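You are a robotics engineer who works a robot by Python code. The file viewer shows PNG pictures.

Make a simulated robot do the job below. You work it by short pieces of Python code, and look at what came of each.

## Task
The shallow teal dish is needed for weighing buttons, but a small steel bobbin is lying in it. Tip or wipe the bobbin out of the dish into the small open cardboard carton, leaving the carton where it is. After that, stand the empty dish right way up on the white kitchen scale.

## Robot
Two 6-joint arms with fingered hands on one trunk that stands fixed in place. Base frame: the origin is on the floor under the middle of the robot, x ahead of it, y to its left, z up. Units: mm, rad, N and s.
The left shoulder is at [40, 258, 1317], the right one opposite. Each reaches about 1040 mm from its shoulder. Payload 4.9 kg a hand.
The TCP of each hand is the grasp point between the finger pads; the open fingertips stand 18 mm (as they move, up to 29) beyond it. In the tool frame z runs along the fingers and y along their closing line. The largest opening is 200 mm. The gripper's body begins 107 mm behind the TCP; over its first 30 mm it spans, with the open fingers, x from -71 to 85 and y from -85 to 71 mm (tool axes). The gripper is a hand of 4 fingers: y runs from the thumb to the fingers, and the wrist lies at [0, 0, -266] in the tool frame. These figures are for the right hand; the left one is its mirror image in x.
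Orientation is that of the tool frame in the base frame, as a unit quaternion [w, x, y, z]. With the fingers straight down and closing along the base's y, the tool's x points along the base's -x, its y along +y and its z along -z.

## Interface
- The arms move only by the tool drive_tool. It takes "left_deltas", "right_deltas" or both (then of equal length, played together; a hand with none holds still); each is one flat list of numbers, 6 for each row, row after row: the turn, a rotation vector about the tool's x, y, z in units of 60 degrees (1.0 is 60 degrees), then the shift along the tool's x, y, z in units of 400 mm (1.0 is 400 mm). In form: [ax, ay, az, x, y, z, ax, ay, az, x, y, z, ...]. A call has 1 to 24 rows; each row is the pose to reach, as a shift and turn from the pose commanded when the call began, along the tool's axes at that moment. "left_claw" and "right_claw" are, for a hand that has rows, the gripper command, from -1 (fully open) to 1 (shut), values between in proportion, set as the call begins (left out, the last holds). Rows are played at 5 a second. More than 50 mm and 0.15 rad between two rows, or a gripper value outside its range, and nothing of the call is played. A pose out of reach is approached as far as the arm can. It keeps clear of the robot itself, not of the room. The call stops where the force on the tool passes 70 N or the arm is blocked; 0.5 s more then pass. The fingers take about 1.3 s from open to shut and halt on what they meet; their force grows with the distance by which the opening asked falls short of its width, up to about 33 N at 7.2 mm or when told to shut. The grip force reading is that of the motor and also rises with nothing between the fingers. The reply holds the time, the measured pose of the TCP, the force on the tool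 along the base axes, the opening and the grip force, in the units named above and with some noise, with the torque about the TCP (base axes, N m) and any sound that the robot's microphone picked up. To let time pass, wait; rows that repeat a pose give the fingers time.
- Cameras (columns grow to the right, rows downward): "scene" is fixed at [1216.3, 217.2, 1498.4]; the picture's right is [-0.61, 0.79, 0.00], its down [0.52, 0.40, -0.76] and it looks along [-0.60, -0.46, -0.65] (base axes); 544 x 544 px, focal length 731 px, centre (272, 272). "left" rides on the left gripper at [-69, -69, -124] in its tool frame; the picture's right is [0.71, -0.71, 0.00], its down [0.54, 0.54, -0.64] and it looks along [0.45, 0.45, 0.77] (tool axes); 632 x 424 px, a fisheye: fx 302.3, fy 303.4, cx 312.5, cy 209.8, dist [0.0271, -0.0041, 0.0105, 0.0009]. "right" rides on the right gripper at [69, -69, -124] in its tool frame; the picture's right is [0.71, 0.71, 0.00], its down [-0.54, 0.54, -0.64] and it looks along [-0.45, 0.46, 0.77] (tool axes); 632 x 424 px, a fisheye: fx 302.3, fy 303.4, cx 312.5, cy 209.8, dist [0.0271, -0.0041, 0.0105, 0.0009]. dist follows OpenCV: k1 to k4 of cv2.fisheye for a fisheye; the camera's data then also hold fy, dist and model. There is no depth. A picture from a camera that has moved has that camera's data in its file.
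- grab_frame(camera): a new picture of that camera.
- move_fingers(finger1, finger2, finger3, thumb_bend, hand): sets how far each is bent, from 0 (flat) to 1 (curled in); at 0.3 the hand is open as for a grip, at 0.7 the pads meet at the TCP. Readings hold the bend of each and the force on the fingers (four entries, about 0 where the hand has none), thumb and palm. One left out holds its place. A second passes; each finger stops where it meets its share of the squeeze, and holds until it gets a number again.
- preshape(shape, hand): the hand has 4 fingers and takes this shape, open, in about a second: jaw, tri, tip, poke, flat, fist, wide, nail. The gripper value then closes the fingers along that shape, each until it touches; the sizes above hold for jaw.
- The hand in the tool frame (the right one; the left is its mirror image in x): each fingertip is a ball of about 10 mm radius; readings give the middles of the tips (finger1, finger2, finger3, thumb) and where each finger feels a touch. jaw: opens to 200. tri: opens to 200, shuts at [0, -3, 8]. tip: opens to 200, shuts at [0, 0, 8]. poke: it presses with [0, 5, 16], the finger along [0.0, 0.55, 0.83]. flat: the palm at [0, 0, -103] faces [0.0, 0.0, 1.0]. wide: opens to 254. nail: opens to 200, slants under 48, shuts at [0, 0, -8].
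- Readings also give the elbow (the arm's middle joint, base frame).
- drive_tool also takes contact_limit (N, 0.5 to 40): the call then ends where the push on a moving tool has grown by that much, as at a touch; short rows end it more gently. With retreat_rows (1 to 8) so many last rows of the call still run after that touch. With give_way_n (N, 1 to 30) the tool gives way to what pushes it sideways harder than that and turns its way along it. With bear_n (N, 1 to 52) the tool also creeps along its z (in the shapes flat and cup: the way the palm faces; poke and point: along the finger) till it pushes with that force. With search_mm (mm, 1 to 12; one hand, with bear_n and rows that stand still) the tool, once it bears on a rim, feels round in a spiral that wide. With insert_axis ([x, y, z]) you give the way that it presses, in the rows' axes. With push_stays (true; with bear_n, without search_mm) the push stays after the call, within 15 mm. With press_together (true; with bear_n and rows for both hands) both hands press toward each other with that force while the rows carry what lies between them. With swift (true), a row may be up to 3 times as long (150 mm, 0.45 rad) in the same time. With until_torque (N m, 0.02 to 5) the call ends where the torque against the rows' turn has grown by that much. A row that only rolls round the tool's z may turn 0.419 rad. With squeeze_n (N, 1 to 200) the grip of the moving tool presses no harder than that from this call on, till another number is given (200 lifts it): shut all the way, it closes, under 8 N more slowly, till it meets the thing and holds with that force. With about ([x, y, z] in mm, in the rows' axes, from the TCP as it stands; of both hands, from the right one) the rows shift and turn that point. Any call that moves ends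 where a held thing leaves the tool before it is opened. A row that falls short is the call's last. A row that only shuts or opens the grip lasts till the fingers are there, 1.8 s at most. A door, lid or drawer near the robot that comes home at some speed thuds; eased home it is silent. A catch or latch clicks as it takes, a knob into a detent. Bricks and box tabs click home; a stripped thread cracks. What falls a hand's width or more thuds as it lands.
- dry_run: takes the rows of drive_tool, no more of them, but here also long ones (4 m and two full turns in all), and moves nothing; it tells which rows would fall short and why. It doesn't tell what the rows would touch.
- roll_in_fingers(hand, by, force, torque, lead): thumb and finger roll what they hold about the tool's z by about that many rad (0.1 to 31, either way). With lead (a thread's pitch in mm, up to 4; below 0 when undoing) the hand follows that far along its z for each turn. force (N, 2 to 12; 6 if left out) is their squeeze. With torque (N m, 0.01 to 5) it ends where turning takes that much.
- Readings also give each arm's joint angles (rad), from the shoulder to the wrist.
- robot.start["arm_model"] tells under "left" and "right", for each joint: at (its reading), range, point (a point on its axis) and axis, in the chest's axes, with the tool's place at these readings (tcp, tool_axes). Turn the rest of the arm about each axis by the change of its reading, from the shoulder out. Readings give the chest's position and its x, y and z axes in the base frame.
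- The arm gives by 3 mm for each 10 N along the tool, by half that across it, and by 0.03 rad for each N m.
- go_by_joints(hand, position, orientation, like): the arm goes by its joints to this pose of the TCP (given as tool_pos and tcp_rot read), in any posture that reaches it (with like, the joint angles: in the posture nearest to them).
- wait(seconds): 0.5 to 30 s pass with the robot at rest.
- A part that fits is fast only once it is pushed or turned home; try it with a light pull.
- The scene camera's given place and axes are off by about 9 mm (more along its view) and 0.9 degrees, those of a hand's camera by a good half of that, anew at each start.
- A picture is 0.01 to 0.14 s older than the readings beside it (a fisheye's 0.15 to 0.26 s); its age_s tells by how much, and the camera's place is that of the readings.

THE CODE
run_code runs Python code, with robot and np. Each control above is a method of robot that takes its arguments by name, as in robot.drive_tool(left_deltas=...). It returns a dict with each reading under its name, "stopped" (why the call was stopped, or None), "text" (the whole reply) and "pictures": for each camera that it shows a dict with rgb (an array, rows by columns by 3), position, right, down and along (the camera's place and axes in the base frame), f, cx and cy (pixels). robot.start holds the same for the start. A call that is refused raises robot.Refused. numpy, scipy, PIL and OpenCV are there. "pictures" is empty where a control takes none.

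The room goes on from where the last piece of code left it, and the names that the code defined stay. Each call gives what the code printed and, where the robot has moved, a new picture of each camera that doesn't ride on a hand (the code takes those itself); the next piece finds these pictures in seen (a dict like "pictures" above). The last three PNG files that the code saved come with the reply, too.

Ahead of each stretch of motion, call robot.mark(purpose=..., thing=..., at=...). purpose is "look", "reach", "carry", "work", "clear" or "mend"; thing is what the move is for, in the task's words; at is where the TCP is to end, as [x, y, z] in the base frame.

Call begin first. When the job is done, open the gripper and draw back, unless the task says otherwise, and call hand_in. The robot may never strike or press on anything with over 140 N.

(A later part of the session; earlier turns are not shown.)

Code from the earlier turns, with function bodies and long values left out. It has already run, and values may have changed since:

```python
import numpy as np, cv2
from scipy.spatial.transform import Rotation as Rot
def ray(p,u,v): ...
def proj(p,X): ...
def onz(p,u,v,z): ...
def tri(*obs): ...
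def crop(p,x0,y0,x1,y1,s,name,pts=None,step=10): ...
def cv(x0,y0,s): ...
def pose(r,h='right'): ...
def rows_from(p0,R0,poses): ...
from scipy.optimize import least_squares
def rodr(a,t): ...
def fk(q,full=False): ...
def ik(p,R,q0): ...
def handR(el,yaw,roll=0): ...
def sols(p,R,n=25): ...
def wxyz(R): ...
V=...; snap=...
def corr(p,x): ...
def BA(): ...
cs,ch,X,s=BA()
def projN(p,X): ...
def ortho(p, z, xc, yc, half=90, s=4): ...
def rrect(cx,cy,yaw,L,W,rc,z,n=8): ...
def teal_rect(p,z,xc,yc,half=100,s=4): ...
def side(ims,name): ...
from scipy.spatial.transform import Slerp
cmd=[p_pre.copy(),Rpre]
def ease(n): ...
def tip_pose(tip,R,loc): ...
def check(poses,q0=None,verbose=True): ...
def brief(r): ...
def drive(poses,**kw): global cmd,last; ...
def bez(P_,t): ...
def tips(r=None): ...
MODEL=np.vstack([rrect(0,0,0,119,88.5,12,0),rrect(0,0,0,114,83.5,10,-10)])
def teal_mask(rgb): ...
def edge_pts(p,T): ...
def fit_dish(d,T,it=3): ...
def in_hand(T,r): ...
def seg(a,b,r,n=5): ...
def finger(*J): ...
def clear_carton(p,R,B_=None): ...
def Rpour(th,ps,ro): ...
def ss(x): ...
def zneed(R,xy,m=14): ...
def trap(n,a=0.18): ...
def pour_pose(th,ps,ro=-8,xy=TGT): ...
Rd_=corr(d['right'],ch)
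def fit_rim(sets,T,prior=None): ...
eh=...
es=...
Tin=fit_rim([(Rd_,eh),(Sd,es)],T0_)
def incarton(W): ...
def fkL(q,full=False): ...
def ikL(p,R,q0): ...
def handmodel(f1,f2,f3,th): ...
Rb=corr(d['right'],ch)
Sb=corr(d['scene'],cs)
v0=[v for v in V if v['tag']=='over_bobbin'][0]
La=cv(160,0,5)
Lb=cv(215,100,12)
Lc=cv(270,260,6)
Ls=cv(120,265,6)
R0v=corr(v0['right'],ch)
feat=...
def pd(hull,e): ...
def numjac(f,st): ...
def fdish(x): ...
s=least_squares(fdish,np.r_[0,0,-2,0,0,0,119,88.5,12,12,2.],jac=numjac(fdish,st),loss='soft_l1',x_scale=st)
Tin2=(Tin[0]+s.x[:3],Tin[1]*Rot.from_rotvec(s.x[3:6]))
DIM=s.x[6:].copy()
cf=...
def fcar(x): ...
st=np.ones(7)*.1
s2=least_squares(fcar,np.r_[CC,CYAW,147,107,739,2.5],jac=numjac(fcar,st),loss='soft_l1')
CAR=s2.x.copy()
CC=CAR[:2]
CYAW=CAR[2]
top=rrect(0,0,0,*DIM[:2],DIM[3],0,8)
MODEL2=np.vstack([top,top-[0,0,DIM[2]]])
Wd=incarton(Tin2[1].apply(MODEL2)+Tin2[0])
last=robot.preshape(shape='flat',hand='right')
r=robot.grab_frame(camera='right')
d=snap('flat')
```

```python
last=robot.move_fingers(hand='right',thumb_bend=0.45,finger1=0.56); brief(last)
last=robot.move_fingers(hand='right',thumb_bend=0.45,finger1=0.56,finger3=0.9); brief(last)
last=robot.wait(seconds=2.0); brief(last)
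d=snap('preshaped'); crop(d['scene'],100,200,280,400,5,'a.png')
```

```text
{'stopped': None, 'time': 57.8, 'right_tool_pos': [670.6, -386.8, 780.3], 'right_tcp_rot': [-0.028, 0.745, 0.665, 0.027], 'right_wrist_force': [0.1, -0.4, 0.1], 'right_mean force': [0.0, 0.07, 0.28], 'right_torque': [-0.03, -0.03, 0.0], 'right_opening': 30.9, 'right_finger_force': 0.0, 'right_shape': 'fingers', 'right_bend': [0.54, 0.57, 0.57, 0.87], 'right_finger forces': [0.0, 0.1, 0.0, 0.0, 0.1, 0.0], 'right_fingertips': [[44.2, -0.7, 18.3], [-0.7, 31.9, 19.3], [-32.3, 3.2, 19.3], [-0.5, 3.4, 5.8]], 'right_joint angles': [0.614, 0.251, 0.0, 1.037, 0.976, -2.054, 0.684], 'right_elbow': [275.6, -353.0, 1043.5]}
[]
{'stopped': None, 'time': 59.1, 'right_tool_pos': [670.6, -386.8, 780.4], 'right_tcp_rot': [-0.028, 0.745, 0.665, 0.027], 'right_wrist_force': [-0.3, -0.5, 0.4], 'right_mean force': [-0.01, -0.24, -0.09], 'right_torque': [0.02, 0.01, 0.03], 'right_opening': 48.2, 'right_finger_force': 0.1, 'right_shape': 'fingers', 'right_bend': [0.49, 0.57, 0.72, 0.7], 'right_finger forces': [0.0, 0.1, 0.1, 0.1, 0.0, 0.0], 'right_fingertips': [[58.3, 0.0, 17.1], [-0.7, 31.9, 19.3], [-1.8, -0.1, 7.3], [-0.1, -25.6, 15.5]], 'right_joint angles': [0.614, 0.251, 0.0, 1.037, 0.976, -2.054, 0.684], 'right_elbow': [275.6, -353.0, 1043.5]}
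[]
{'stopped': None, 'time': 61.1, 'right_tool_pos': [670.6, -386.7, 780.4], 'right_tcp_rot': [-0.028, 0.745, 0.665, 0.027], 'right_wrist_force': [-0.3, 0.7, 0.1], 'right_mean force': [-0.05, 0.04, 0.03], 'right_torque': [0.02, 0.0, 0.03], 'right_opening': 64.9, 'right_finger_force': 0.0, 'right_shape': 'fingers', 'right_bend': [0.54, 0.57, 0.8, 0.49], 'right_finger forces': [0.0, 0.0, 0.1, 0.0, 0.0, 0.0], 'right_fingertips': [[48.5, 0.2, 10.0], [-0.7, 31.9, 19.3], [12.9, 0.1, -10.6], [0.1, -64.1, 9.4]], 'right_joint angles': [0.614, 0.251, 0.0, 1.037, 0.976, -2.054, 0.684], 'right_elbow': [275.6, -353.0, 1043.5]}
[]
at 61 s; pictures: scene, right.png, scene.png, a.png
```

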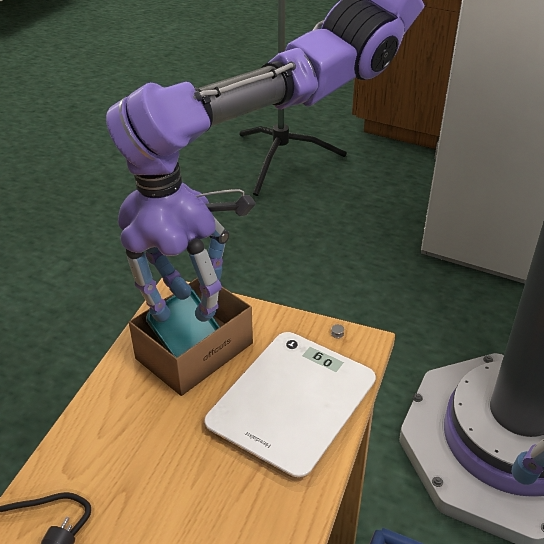

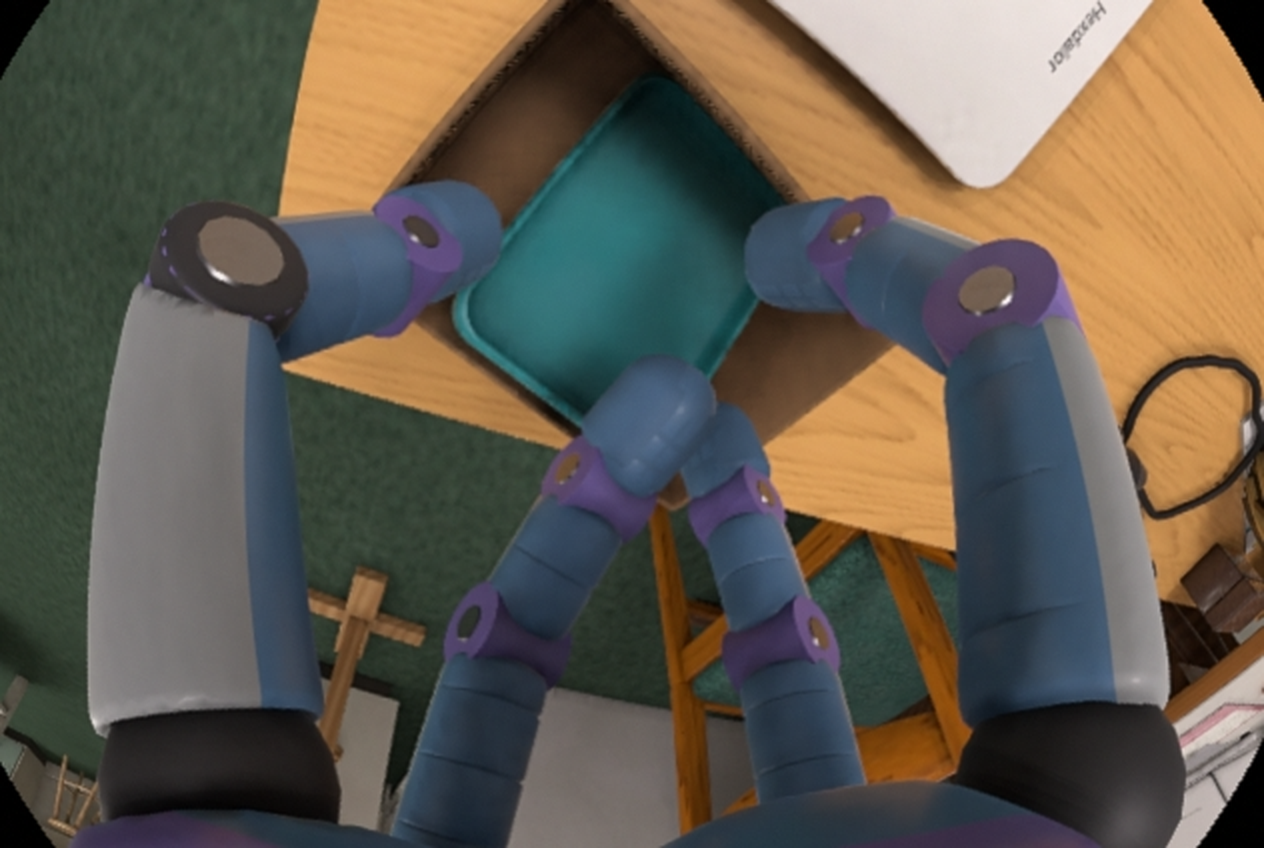

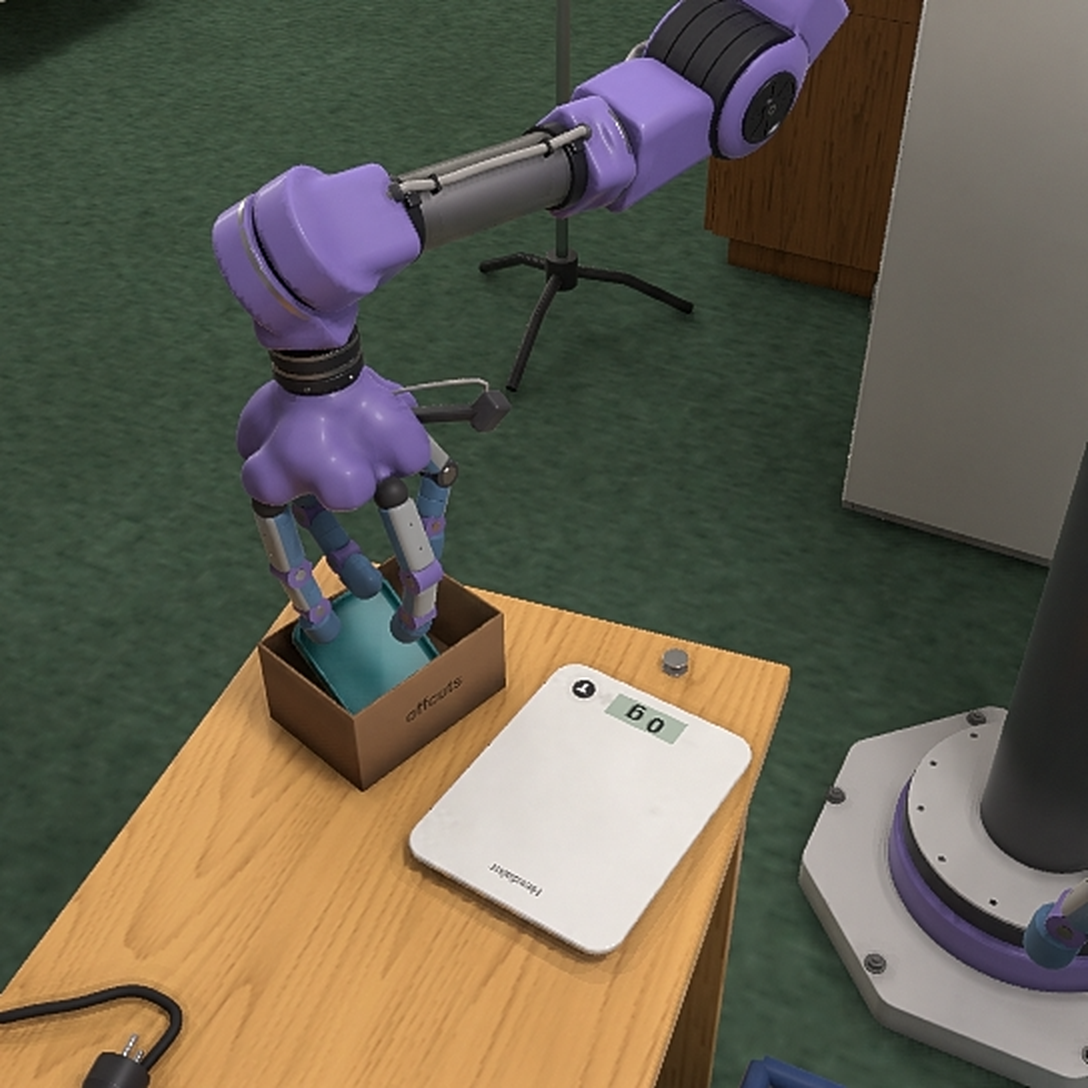

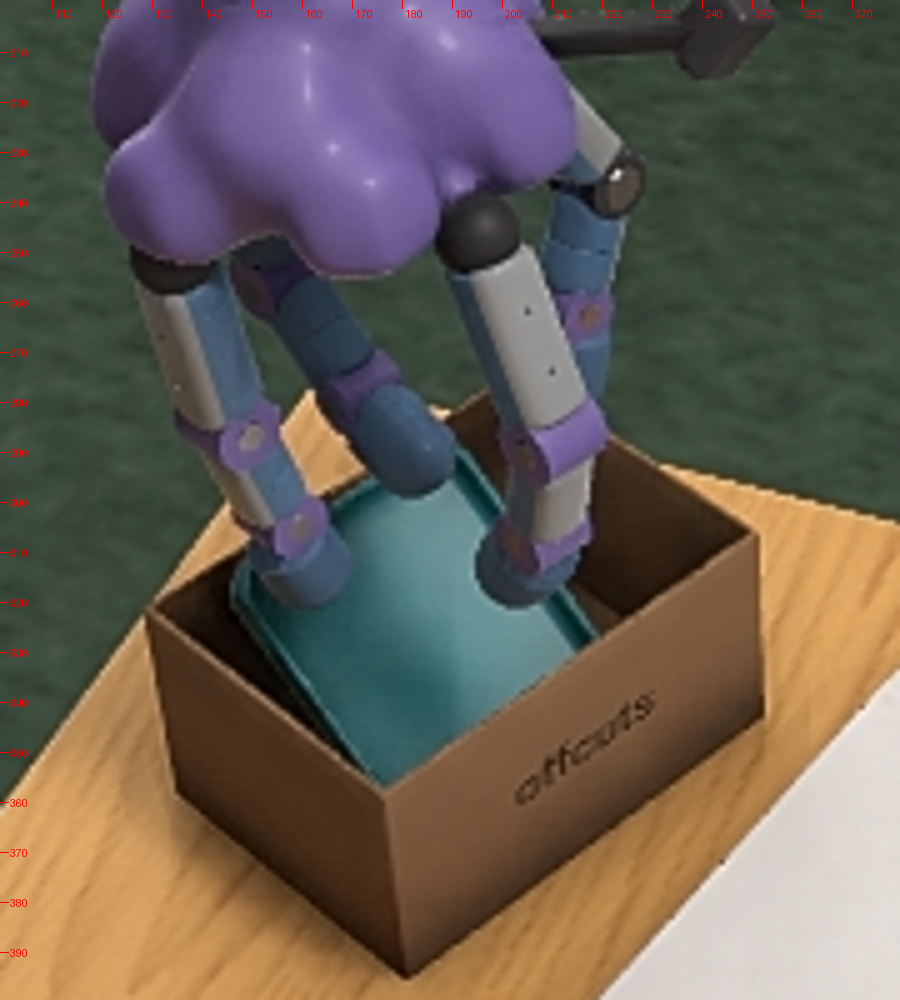

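```python
last=robot.move_fingers(hand='right',thumb_bend=0.415); brief(last)
d=snap('preshaped2'); crop(d['scene'],100,200,280,400,5,'a.png')
```

```text
{'stopped': None, 'time': 62.4, 'right_tool_pos': [670.6, -386.7, 780.4], 'right_tcp_rot': [-0.028, 0.745, 0.665, 0.027], 'right_wrist_force': [0.3, -0.5, -0.6], 'right_mean force': [0.11, 0.01, 0.0], 'right_torque': [0.02, -0.03, 0.01], 'right_opening': 79.0, 'right_finger_force': 0.1, 'right_shape': 'fingers', 'right_bend': [0.56, 0.57, 0.85, 0.42], 'right_finger forces': [0.0, 0.1, 0.1, 0.1, 0.0, 0.1], 'right_fingertips': [[44.2, -0.6, 8.2], [-0.7, 31.9, 19.3], [19.5, -0.2, -22.3], [0.5, -81.3, 8.2]], 'right_joint angles': [0.614, 0.251, 0.0, 1.037, 0.976, -2.054, 0.684], 'right_elbow': [275.6, -353.0, 1043.5]}
[]
at 62 s; pictures: scene, right.png, scene.png, a.png
```

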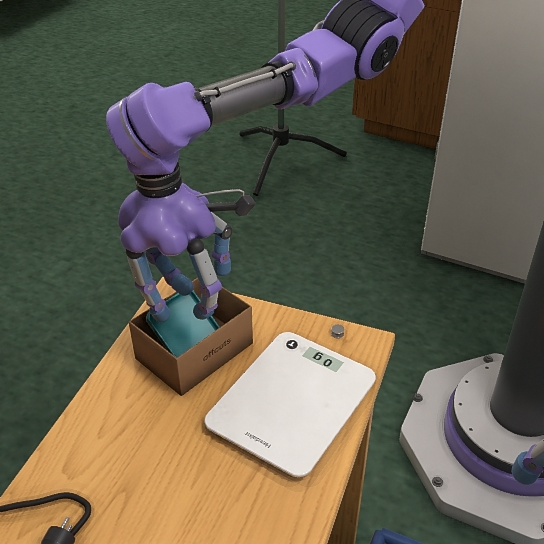

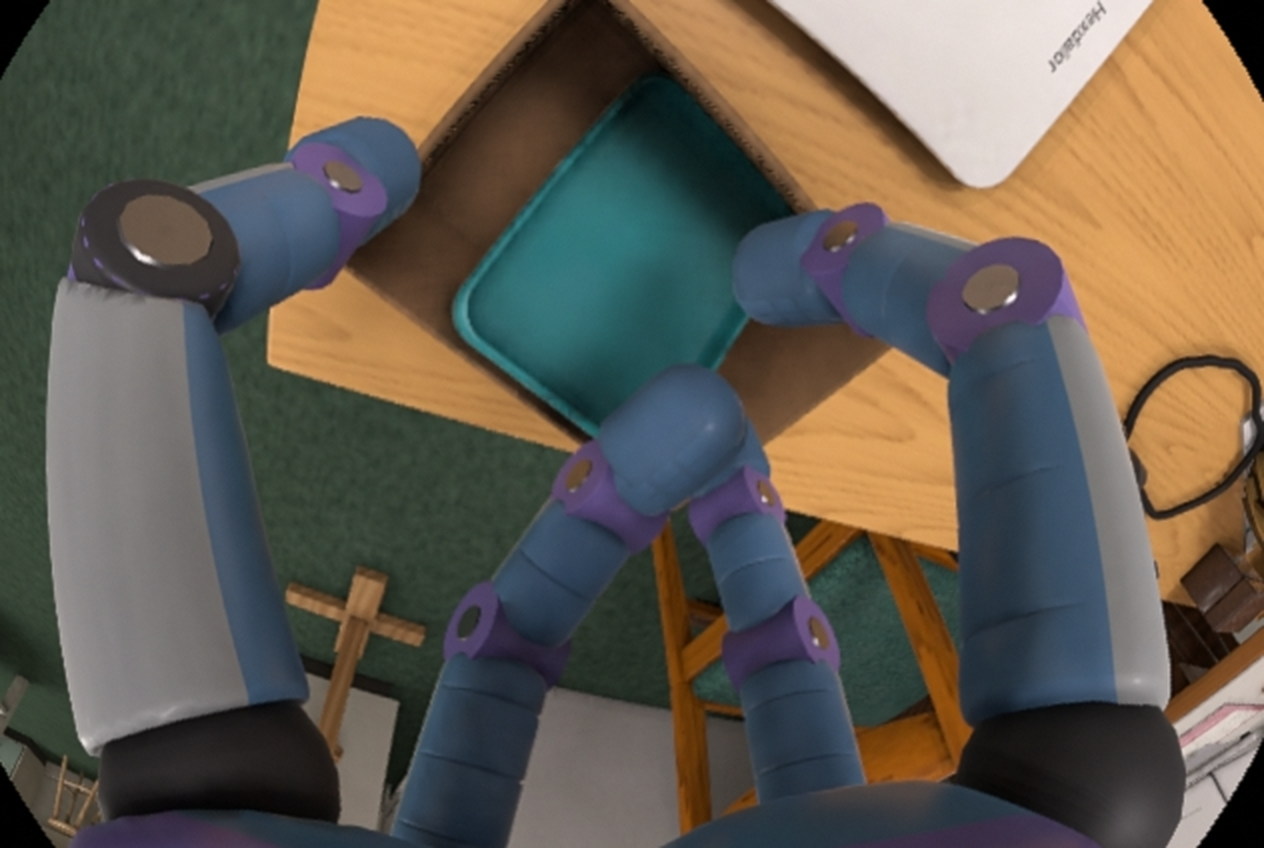

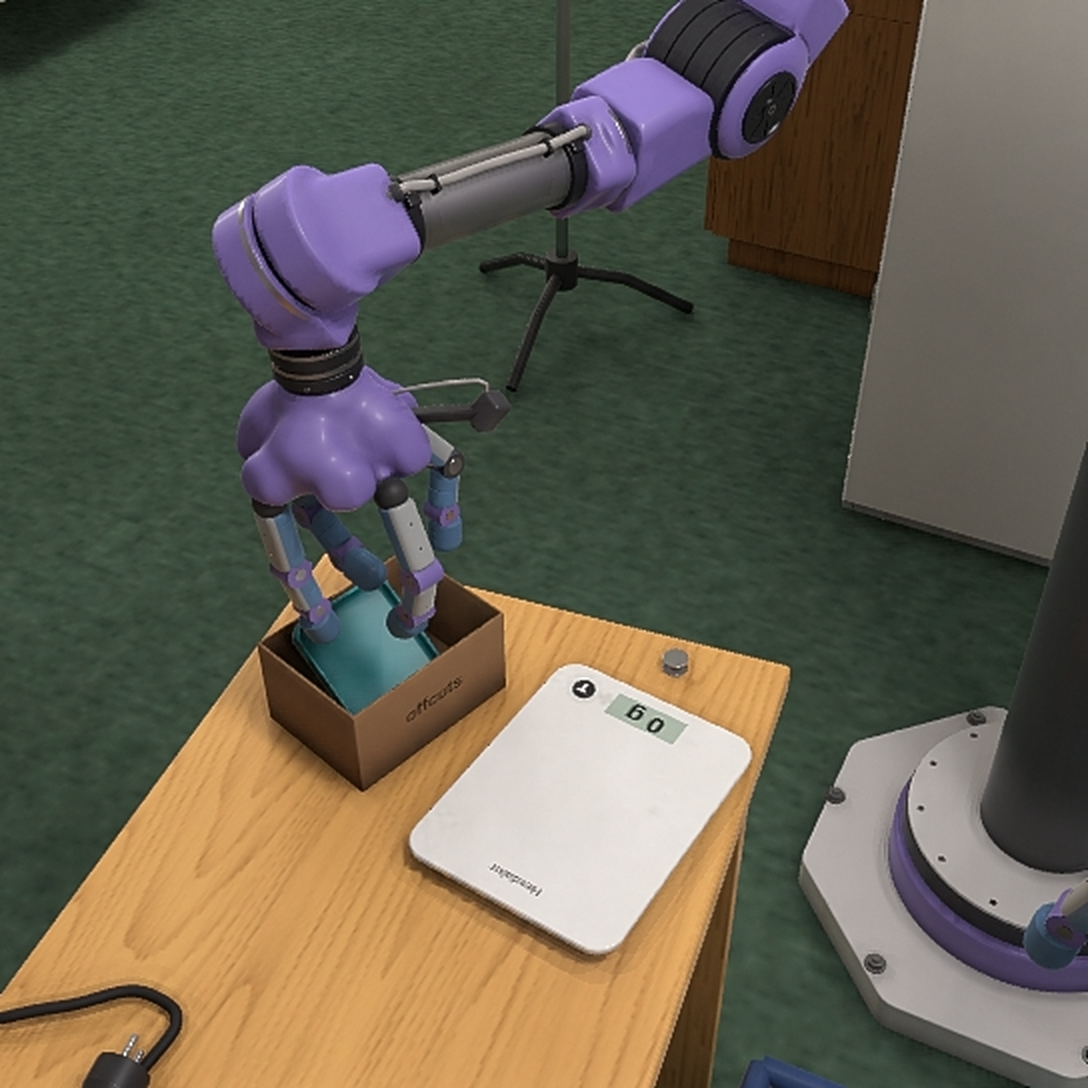

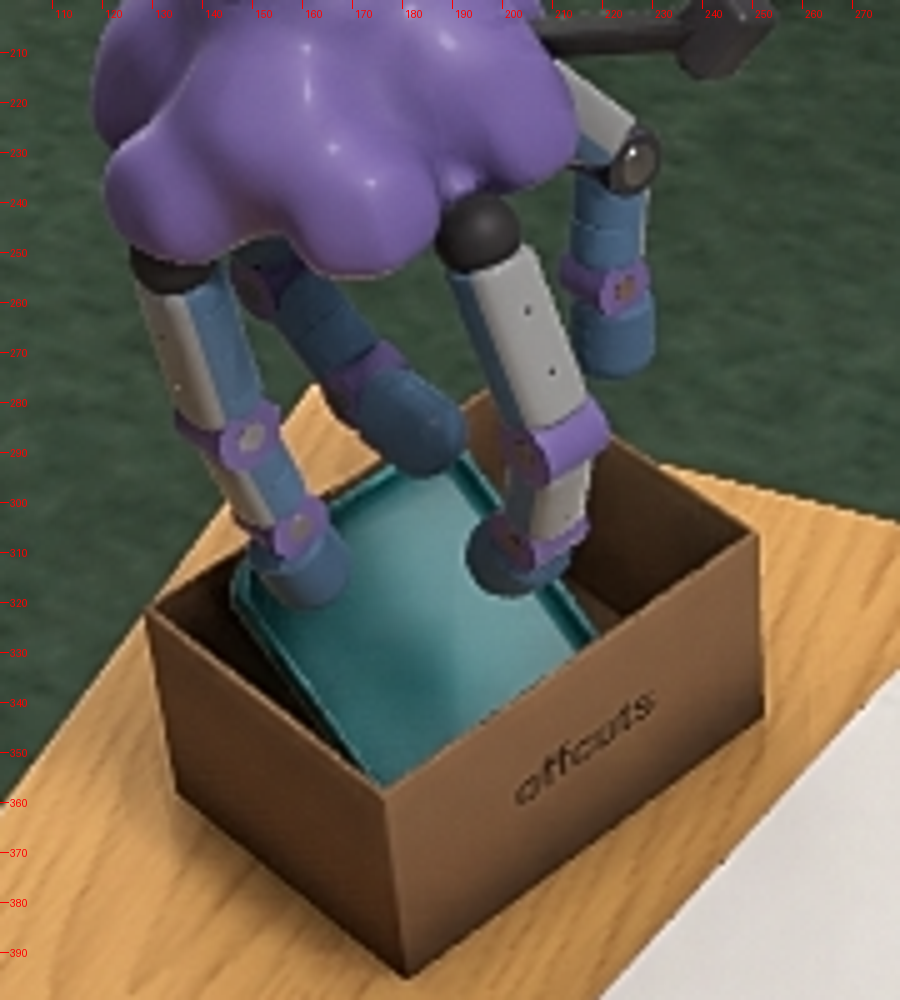

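```python
M_=cv(100,200,5); Sn=corr(d['scene'],cs); Rn_c=corr(d['right'],ch); pn,Rn=pose(last)
JJ={}
for nm,uv,uv2 in [('f2 j2',M_(251,437),(408.5,315.5)),('f2 j3',M_(300,528),(382,244.5)),('th j2',M_(638,159),(82,114.5)),('th j3',M_(625,288),(170.5,87.5)),('f2 tip',M_(312,567),None),('th tip',M_(616,341),None),('f1 tip',M_(510,553),None)]:
    o,dd=ray(Sn,*uv); o=Rn.inv().apply(o-pn); dd=Rn.inv().apply(dd)
    if uv2 is None:
        k=1 if nm[:2]=='f1' else 0
        print(nm,(o+dd*(0-o[k])/dd[k]).round(1))
    else:
        X_,e_=tri((Sn,*uv),(Rn_c,*uv2)); print(nm,Rn.inv().apply(X_-pn).round(1),e_)
# one more check of the dish against the flat-hand picture, which shows the narrow gap
vf=[v for v in V if v['tag']=='flat'][0]; Rf=corr(vf['right'],ch)
cin=rrect(*CAR[:3],CAR[3]-2*CAR[6],CAR[4]-2*CAR[6],0,CAR[5],1); cout=rrect(*CAR[:3],CAR[3],CAR[4],0,CAR[5],1)
lines=lambda C:np.vstack([np.linspace(a,b,25) for a,b in zip(C,np.roll(C,-1,0))])
topw=Tin2[1].apply(rrect(0,0,0,*DIM[:2],DIM[3],0,6))+Tin2[0]
crop(vf['right'],290,140,420,270,9,'a.png',pts=projN(Rf,np.vstack([lines(cin),lines(cout),np.vstack([np.linspace(a,b,2 if np.linalg.norm(a-b)<20 else 20) for a,b in zip(topw,np.roll(topw,-1,0))])])))
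```

```text
f2 j2 [  9.6  52.9 -45.1] [0.1, 0.1]
f2 j3 [ 8.5 42.5 -4.8] [0.2, 0.2]
th j2 [ 15.9 -89.4 -63.7] [0.3, 0.3]
th j3 [ 10.2 -82.5 -18.5] [0.2, 0.2]
f2 tip [ 0.  36.2 18.6]
th tip [  0.  -84.9   7.9]
f1 tip [46.9  0.  11. ]
at 62 s; pictures: a.png
```

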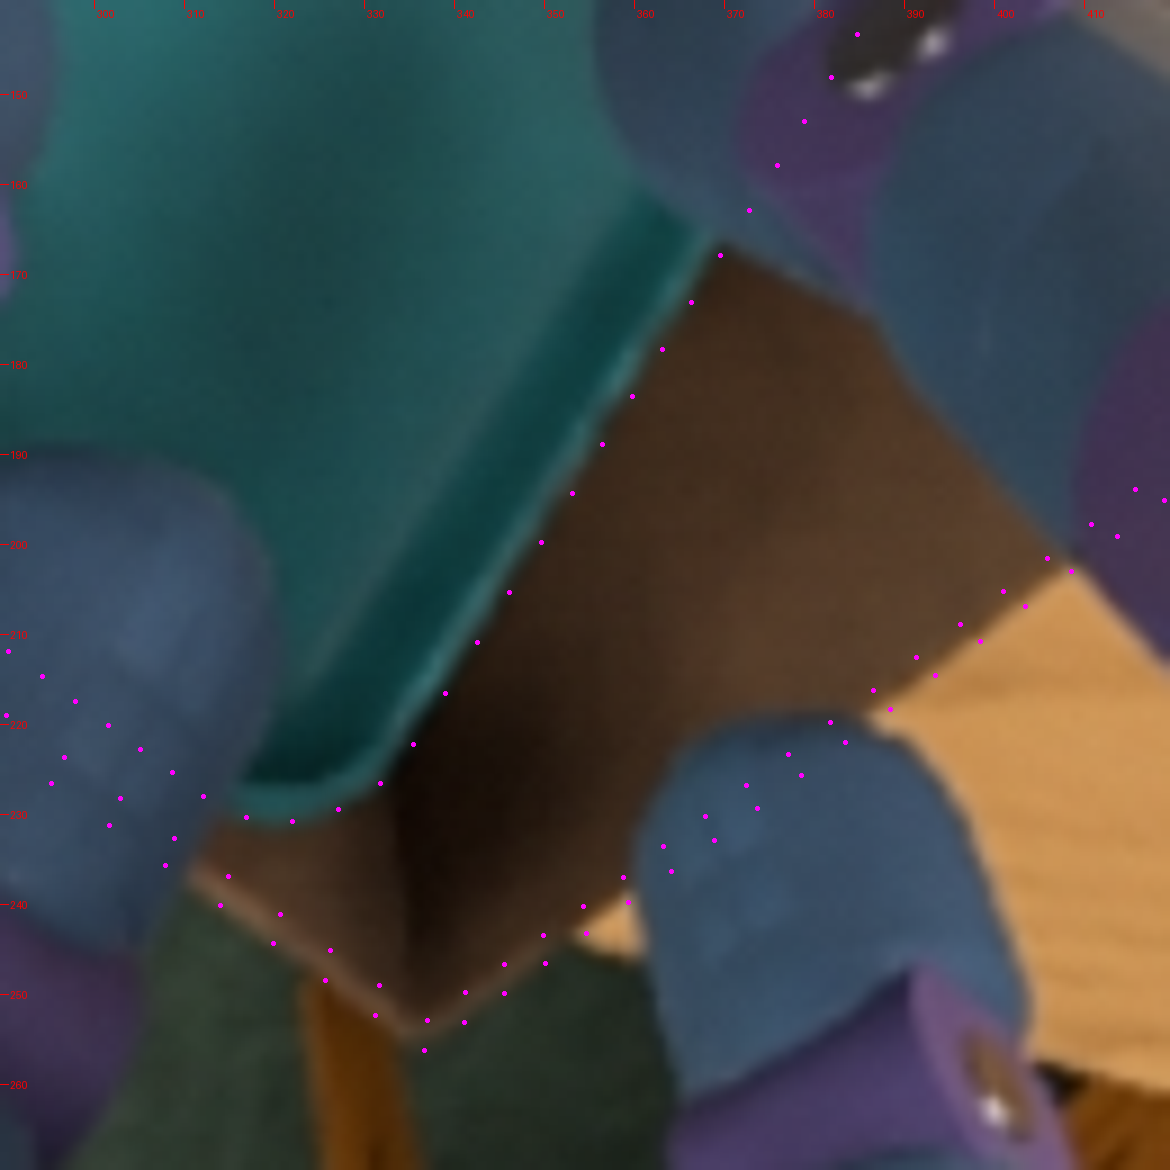

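```python
F2=np.array([-0.7,31.9,19.3]); TH=np.array([0.5,-81.3,8.2])
Rx=handR(86,83.9)*Rot.from_euler('x',-5.3,degrees=True)
U=np.r_[np.cos(np.radians(CYAW)),np.sin(np.radians(CYAW)),0]
g=Tin2[0]+Tin2[1].apply([-33,-54.05,-5.5]); print('finger2 goal',g.round(1),incarton(g).round(1))
def f2pt(z):
    u=np.interp(z,[g[2],738,752],[56.8,59.3,59.3]); q=g+U*(u-incarton(g)[0]); q[2]=z; return q
t0=cmd[0]+cmd[1].apply(F2); sl=Slerp([0,1],Rot.concatenate([cmd[1],Rx]))
e1=f2pt(752)
app=[tip_pose(bez([t0,e1+[0,0,12],e1],t),sl(t),F2) for t in ease(5)]
down=[tip_pose(f2pt(z),Rx,F2) for z in np.r_[748,744,740,737,734,731.5,729,727,g[2]+1,g[2]]]
for p,R in (app[-1],down[2],down[-1]): print([incarton(p+R.apply(x)).round(1) for x in (F2,TH,(44.2,0,8.2),(62,0,-12),(-42,0,-47),(-5,0,-27))])
print('thumb in dish frame',Tin2[1].inv().apply(down[-1][0]+Rx.apply(TH)-Tin2[0]).round(1))
dr=robot.dry_run(right_deltas=rows_from(*cmd,app+down))['text']; print(dr)
if dr.startswith('every row'):
    robot.mark(purpose='mend',thing='teal dish',at=[float(x) for x in down[-1][0]])
    drive(app,squeeze_n=14)
    p_,R_=pose(last); print('pose error',(p_-cmd[0]).round(1),np.degrees((R_*cmd[1].inv()).as_rotvec()).round(2))
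    print(incarton(tips()).round(1)); d=snap('enter'); crop(d['scene'],100,220,280,400,6,'a.png')
```

```text
finger2 goal [ 723.9 -407.   725.2] [ 59.6 -26.4 725.2]
[array([ 59.3, -26.4, 752. ]), array([-54.4, -25.2, 752.7]), array([ 26.5,  17.8, 763.2]), array([ 24.7,  34.2, 784.5]), array([ 21.4, -72. , 812. ]), array([ 23.3, -33.7, 794.8])]
[array([ 59.3, -26.4, 740. ]), array([-54.4, -25.2, 740.7]), array([ 26.5,  17.8, 751.2]), array([ 24.7,  34.2, 772.5]), array([ 21.4, -72. , 800. ]), array([ 23.3, -33.7, 782.8])]
[array([ 56.8, -26.4, 725.2]), array([-56.9, -25.2, 725.8]), array([ 24. ,  17.8, 736.4]), array([ 22.2,  34.2, 757.7]), array([ 18.9, -72. , 785.2]), array([ 20.8, -33.7, 767.9])]
thumb in dish frame [-32.5  62.5  -2.7]
every row is in reach
right fingertips at the last pose, as now bent (base frame): [[692.0, -358.0, 736.0], [720.0, -407.0, 725.0], [687.0, -386.0, 764.0], [606.0, -393.0, 726.0]]
{'stopped': None, 'time': 63.8, 'right_tool_pos': [690.7, -404.6, 767.2], 'right_tcp_rot': [0.005, 0.747, 0.663, 0.058], 'right_wrist_force': [0.0, -0.4, 0.3], 'right_torque': [-0.04, -0.02, -0.05], 'right_opening': 79.0, 'right_finger_force': 0.0, 'right_shape': 'fingers', 'right_bend': [0.56, 0.57, 0.9, 0.42], 'right_finger forces': [0.0, 0.0, 0.0, 0.0, 0.0, 0.0], 'right_fingertips': [[44.2, -0.6, 8.2], [-0.7, 31.9, 19.3], [23.5, -1.0, -33.0], [0.5, -81.3, 8.2]], 'right_joint angles': [0.604, 0.271, 0.0, 1.012, 0.904, -1.88, 0.578], 'right_elbow': [272.4, -356.3, 1039.7]}
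["right joints allow a turn about the tool's z of: [2.443, -3.491]"]
pose error [ 0.5 -0.7 -1.1] [ 0.63  0.38 -0.49]
[[ 27.   17.2 762.5]
 [ 59.8 -27.1 750.7]
 [ 22.8  -6.6 801.8]
 [-53.9 -24.9 752.2]]
at 64 s; pictures: scene, right.png, scene.png, a.png
```

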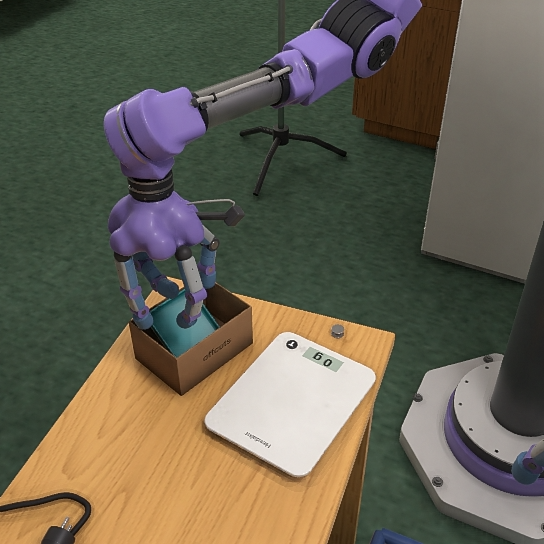

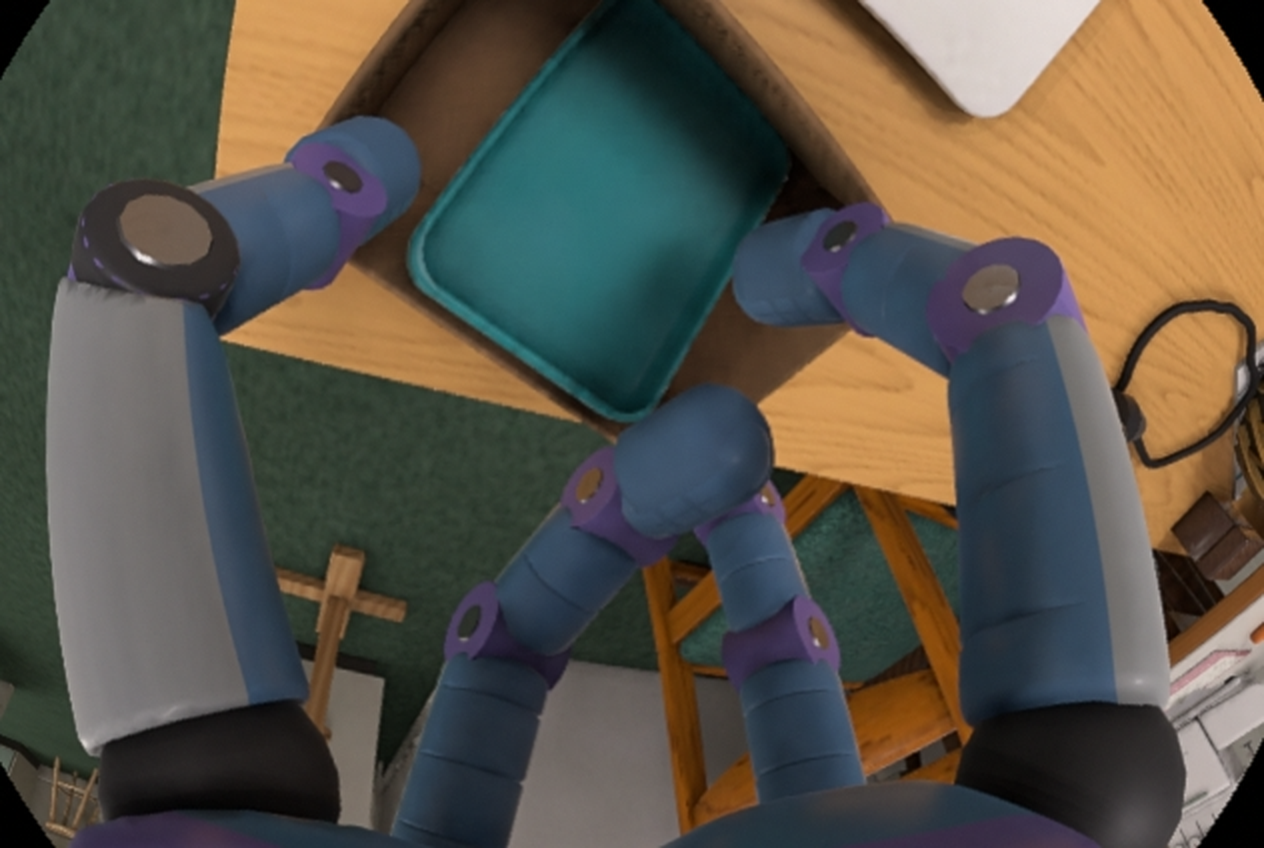

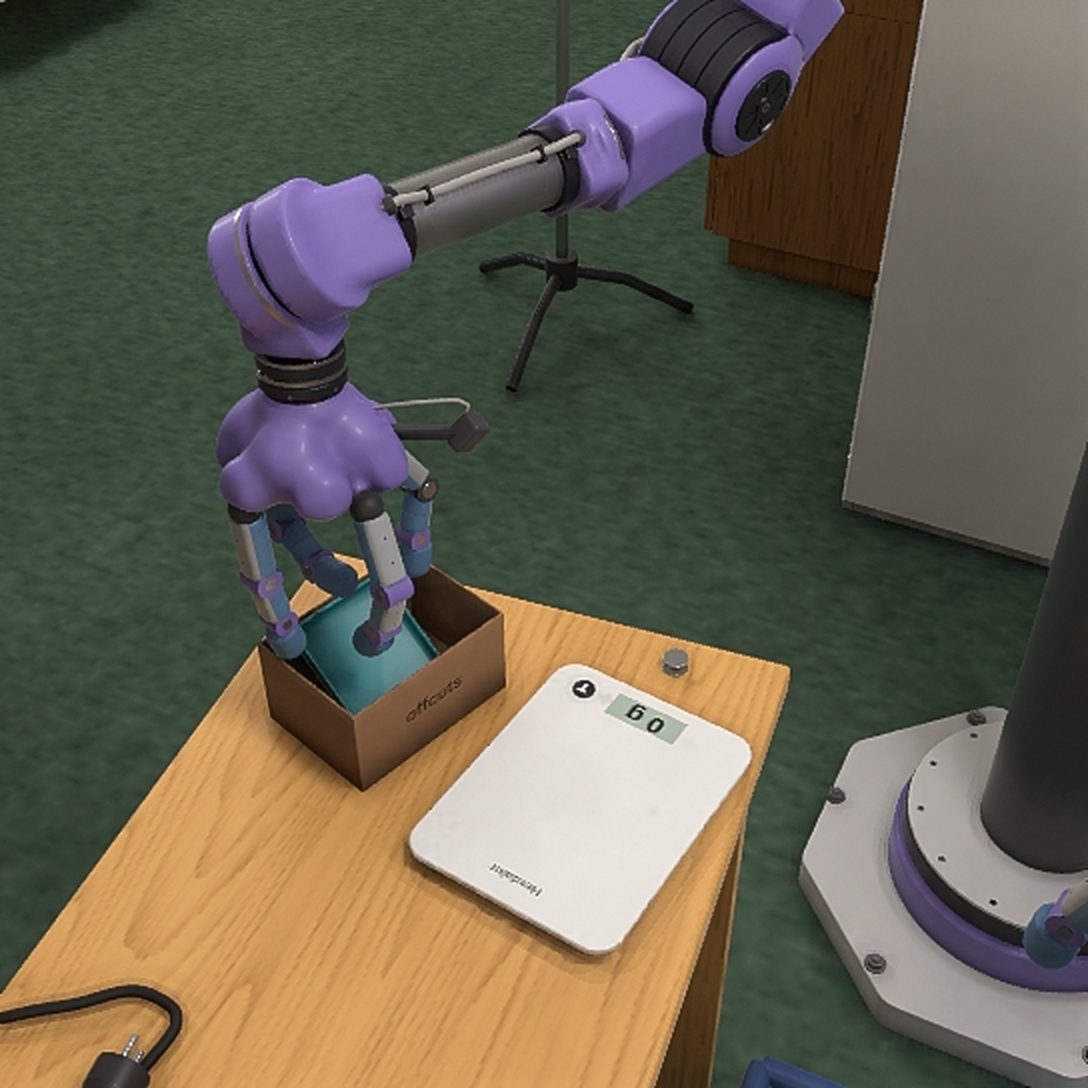

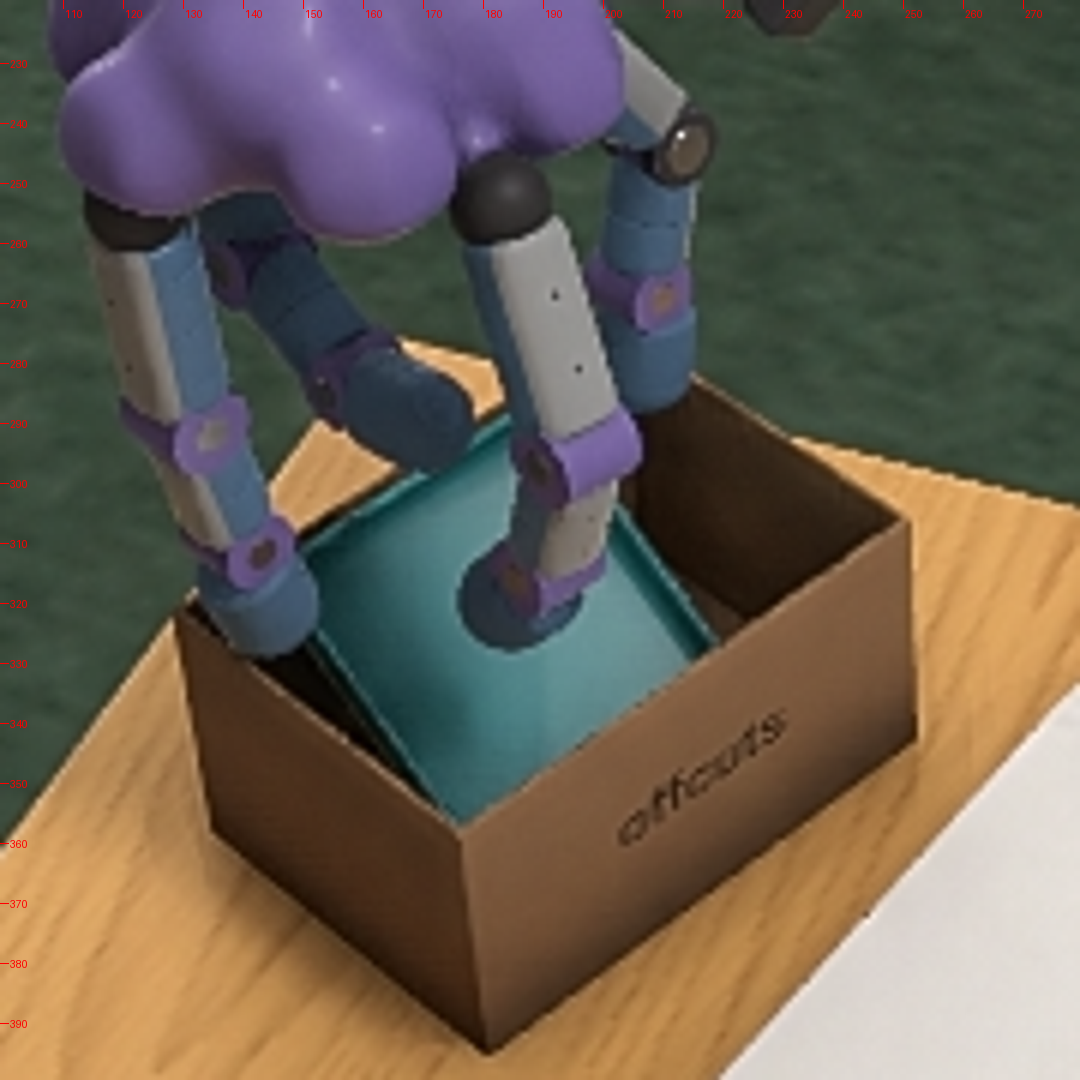

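```python
def edge_pts2(p,T,M,rng_=6):
    uv=projN(p,T[1].apply(M)+T[0]); hull=cv2.convexHull(uv.astype(np.float32))[:,0]; c=hull.mean(0); out=[]
    img=p['rgb'].astype(np.float32)
    for a,b in zip(hull,np.roll(hull,-1,0)):
        L=np.linalg.norm(b-a)
        if L<0.3: continue
        n=np.array([b[1]-a[1],a[0]-b[0]])/L
        if n@(a-c)<0: n=-n
        k=max(1,int(L/4))
        for t in (np.arange(k)+.5)/k:
            s=np.arange(-rng_,rng_+.01,.25); Q=(a+(b-a)*t)[None]+s[:,None]*n
            if Q.min()<1: continue
            v=cv2.remap(img,Q[None,:,0].astype(np.float32),Q[None,:,1].astype(np.float32),cv2.INTER_LINEAR)[0]
            w=v[:,1]-v[:,0]
            if not teal_mask(v[:6]).all() or w[-1]>0 or v[-1,2]>v[-1,0]*1.02: continue
            j=np.nonzero(w>0)[0][-1]; hi=w[max(0,j-8):j+1].max(); lo=w[min(len(w)-1,j+7)]
            if hi<9: continue
            mid=(hi+lo)/2; jj=np.nonzero(w>mid)[0][-1]
            if jj>=len(s)-1: continue
            out.append(Q[jj]+n*.25*(w[jj]-mid)/(w[jj]-w[jj+1]))
    return np.array(out)
Re=corr(d['right'],ch); ee=edge_pts2(Re,Tin2,MODEL2); print(len(ee))
feat.append((Re,'sil',list(ee[::2]))); ef=edge_pts2(Rf,Tin2,MODEL2); feat.append((Rf,'sil',list(ef[::3])))
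st=np.array([.1,.1,.1,.002,.002,.002,.1,.1,.1,.1,.1])
s=least_squares(fdish,s.x,jac=numjac(fdish,st),loss='soft_l1',x_scale=st)
Tin3=(Tin[0]+s.x[:3],Tin[1]*Rot.from_rotvec(s.x[3:6])); DIM=s.x[6:].copy(); print('dish',np.sqrt(np.mean(s.fun**2)).round(2),Tin3[0].round(1),Tin3[1].as_euler('ZYX',degrees=True).round(1),DIM.round(1))
top=rrect(0,0,0,*DIM[:2],DIM[3],0,8); MODEL2=np.vstack([top,top-[0,0,DIM[2]]])
Wd=incarton(Tin3[1].apply(MODEL2)+Tin3[0]); print(Wd.min(0).round(1),Wd.max(0).round(1))
p_,R_=pose(last); off=p_-cmd[0]
for x in (F2,TH): print(Tin3[1].inv().apply(down[-1][0]+Rx.apply(x)-Tin3[0]).round(1),Tin3[1].inv().apply(down[-1][0]+off+R_.apply(x)-Tin3[0]).round(1))
crop(d['right'],190,0,420,230,5,'a.png',pts=np.vstack([ee,projN(Re,Tin3[1].apply(MODEL2)+Tin3[0])]),step=20)
```

```text
110
dish 0.98 [ 672.7 -371.1  709.5] [83.9 35.5 -0.2] [116.7  88.4  10.2  12.9   2. ]
[-39.3 -49.5 667.2] [ 49.2  51.5 743.5]
[-33.8 -51.8  -5. ] [-33.6 -52.3  -6.6]
[-33.2  61.9  -3.4] [-32.8  61.4  -3.7]
at 64 s; pictures: a.png
```

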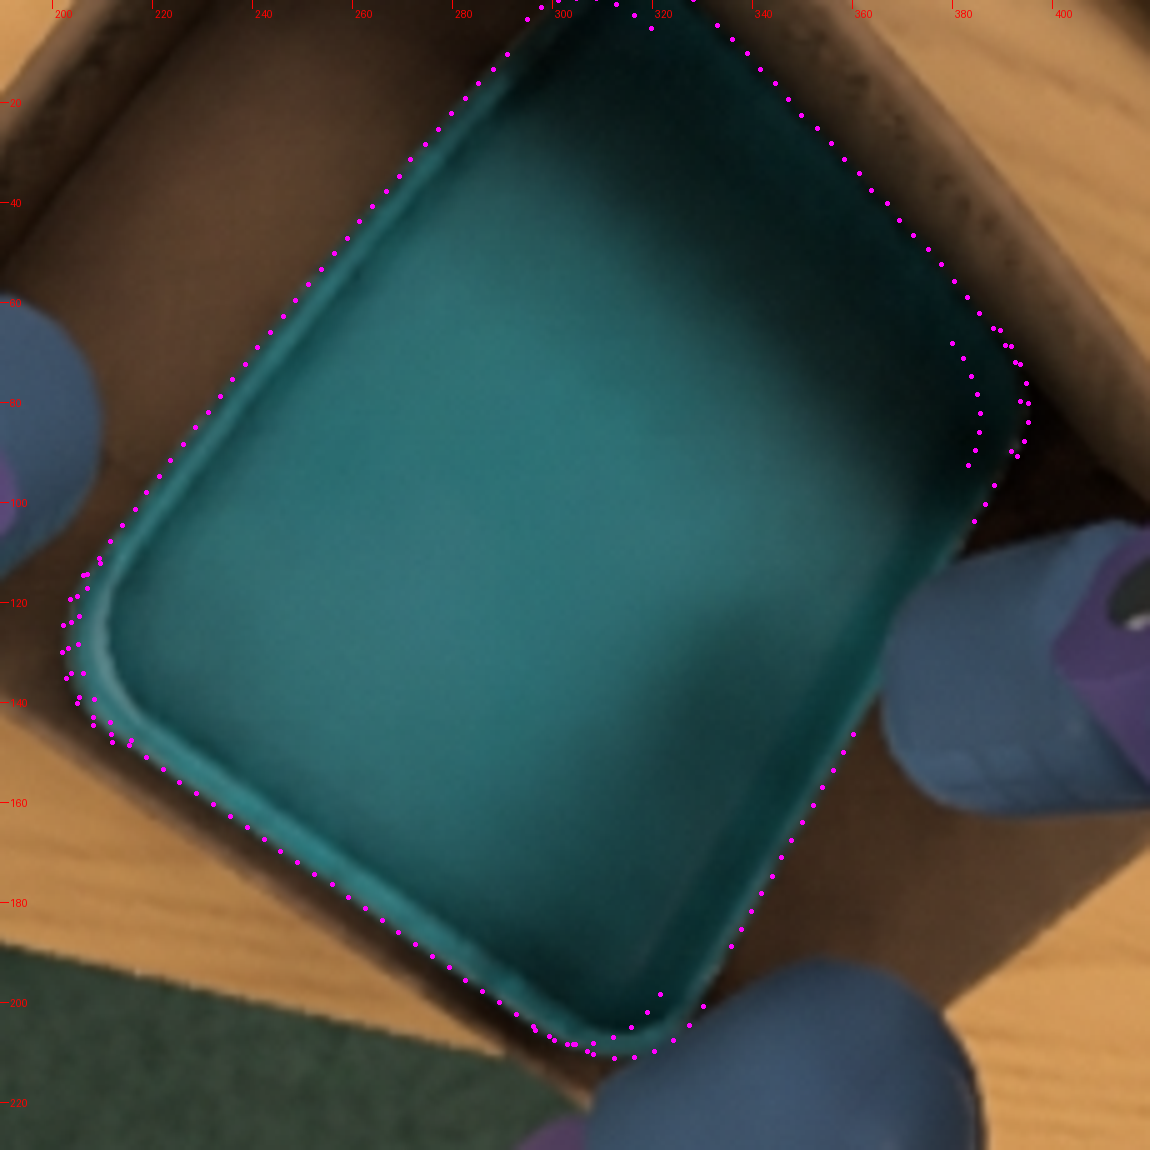

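```python
Rx=handR(86,83.9)*Rot.from_euler('x',-6.0,degrees=True)
g=Tin3[0]+Tin3[1].apply([-33,-54.05,-5.4]); print(incarton(g).round(1))
def f2pt(z):
    u=np.interp(z,[g[2],738,752],[56.8,58.9,59.1]); q=g+U*(u-incarton(g)[0]); q[2]=z; return q
down=[tip_pose(f2pt(z),Rx,F2) for z in np.r_[748,743.5,739.5,736,733,730.5,728,g[2]+1.5,g[2]]]
robot.mark(purpose='mend',thing='teal dish',at=[float(x) for x in down[-1][0]])
drive(down,contact_limit=6)
print(Tin3[1].inv().apply(tips()-Tin3[0]).round(1)); d=snap('in_gaps'); crop(d['scene'],100,230,280,400,6,'a.png')
```

```text
[ 59.  -26.  724.4]
{'stopped': None, 'time': 66.1, 'right_tool_pos': [687.3, -403.0, 740.8], 'right_tcp_rot': [0.012, 0.746, 0.663, 0.063], 'right_wrist_force': [0.2, -0.1, 2.8], 'right_torque': [0.01, -0.13, 0.03], 'right_opening': 79.0, 'right_finger_force': 2.8, 'right_shape': 'fingers', 'right_bend': [0.56, 0.57, 0.9, 0.42], 'right_finger forces': [0.0, 5.5, 0.0, 0.0, 0.0, 0.0], 'right_fingertips': [[44.2, -0.6, 8.2], [-0.7, 31.9, 19.3], [23.5, -1.0, -33.0], [0.5, -81.3, 8.2]], 'right_touch': [None, [-1.2, 37.0, 10.3], None, None], 'right_joint angles': [0.579, 0.265, 0.0, 0.983, 0.859, -1.782, 0.522], 'right_elbow': [267.7, -353.3, 1033.7]}
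["right joints allow a turn about the tool's z of: [2.443, -3.491]"]
[[ -3.6 -18.5  30.1]
 [-33.2 -51.5  -5.1]
 [-45.8 -13.8  48.1]
 [-31.3  62.2  -3.7]]
at 66 s; pictures: scene, right.png, scene.png, a.png
```

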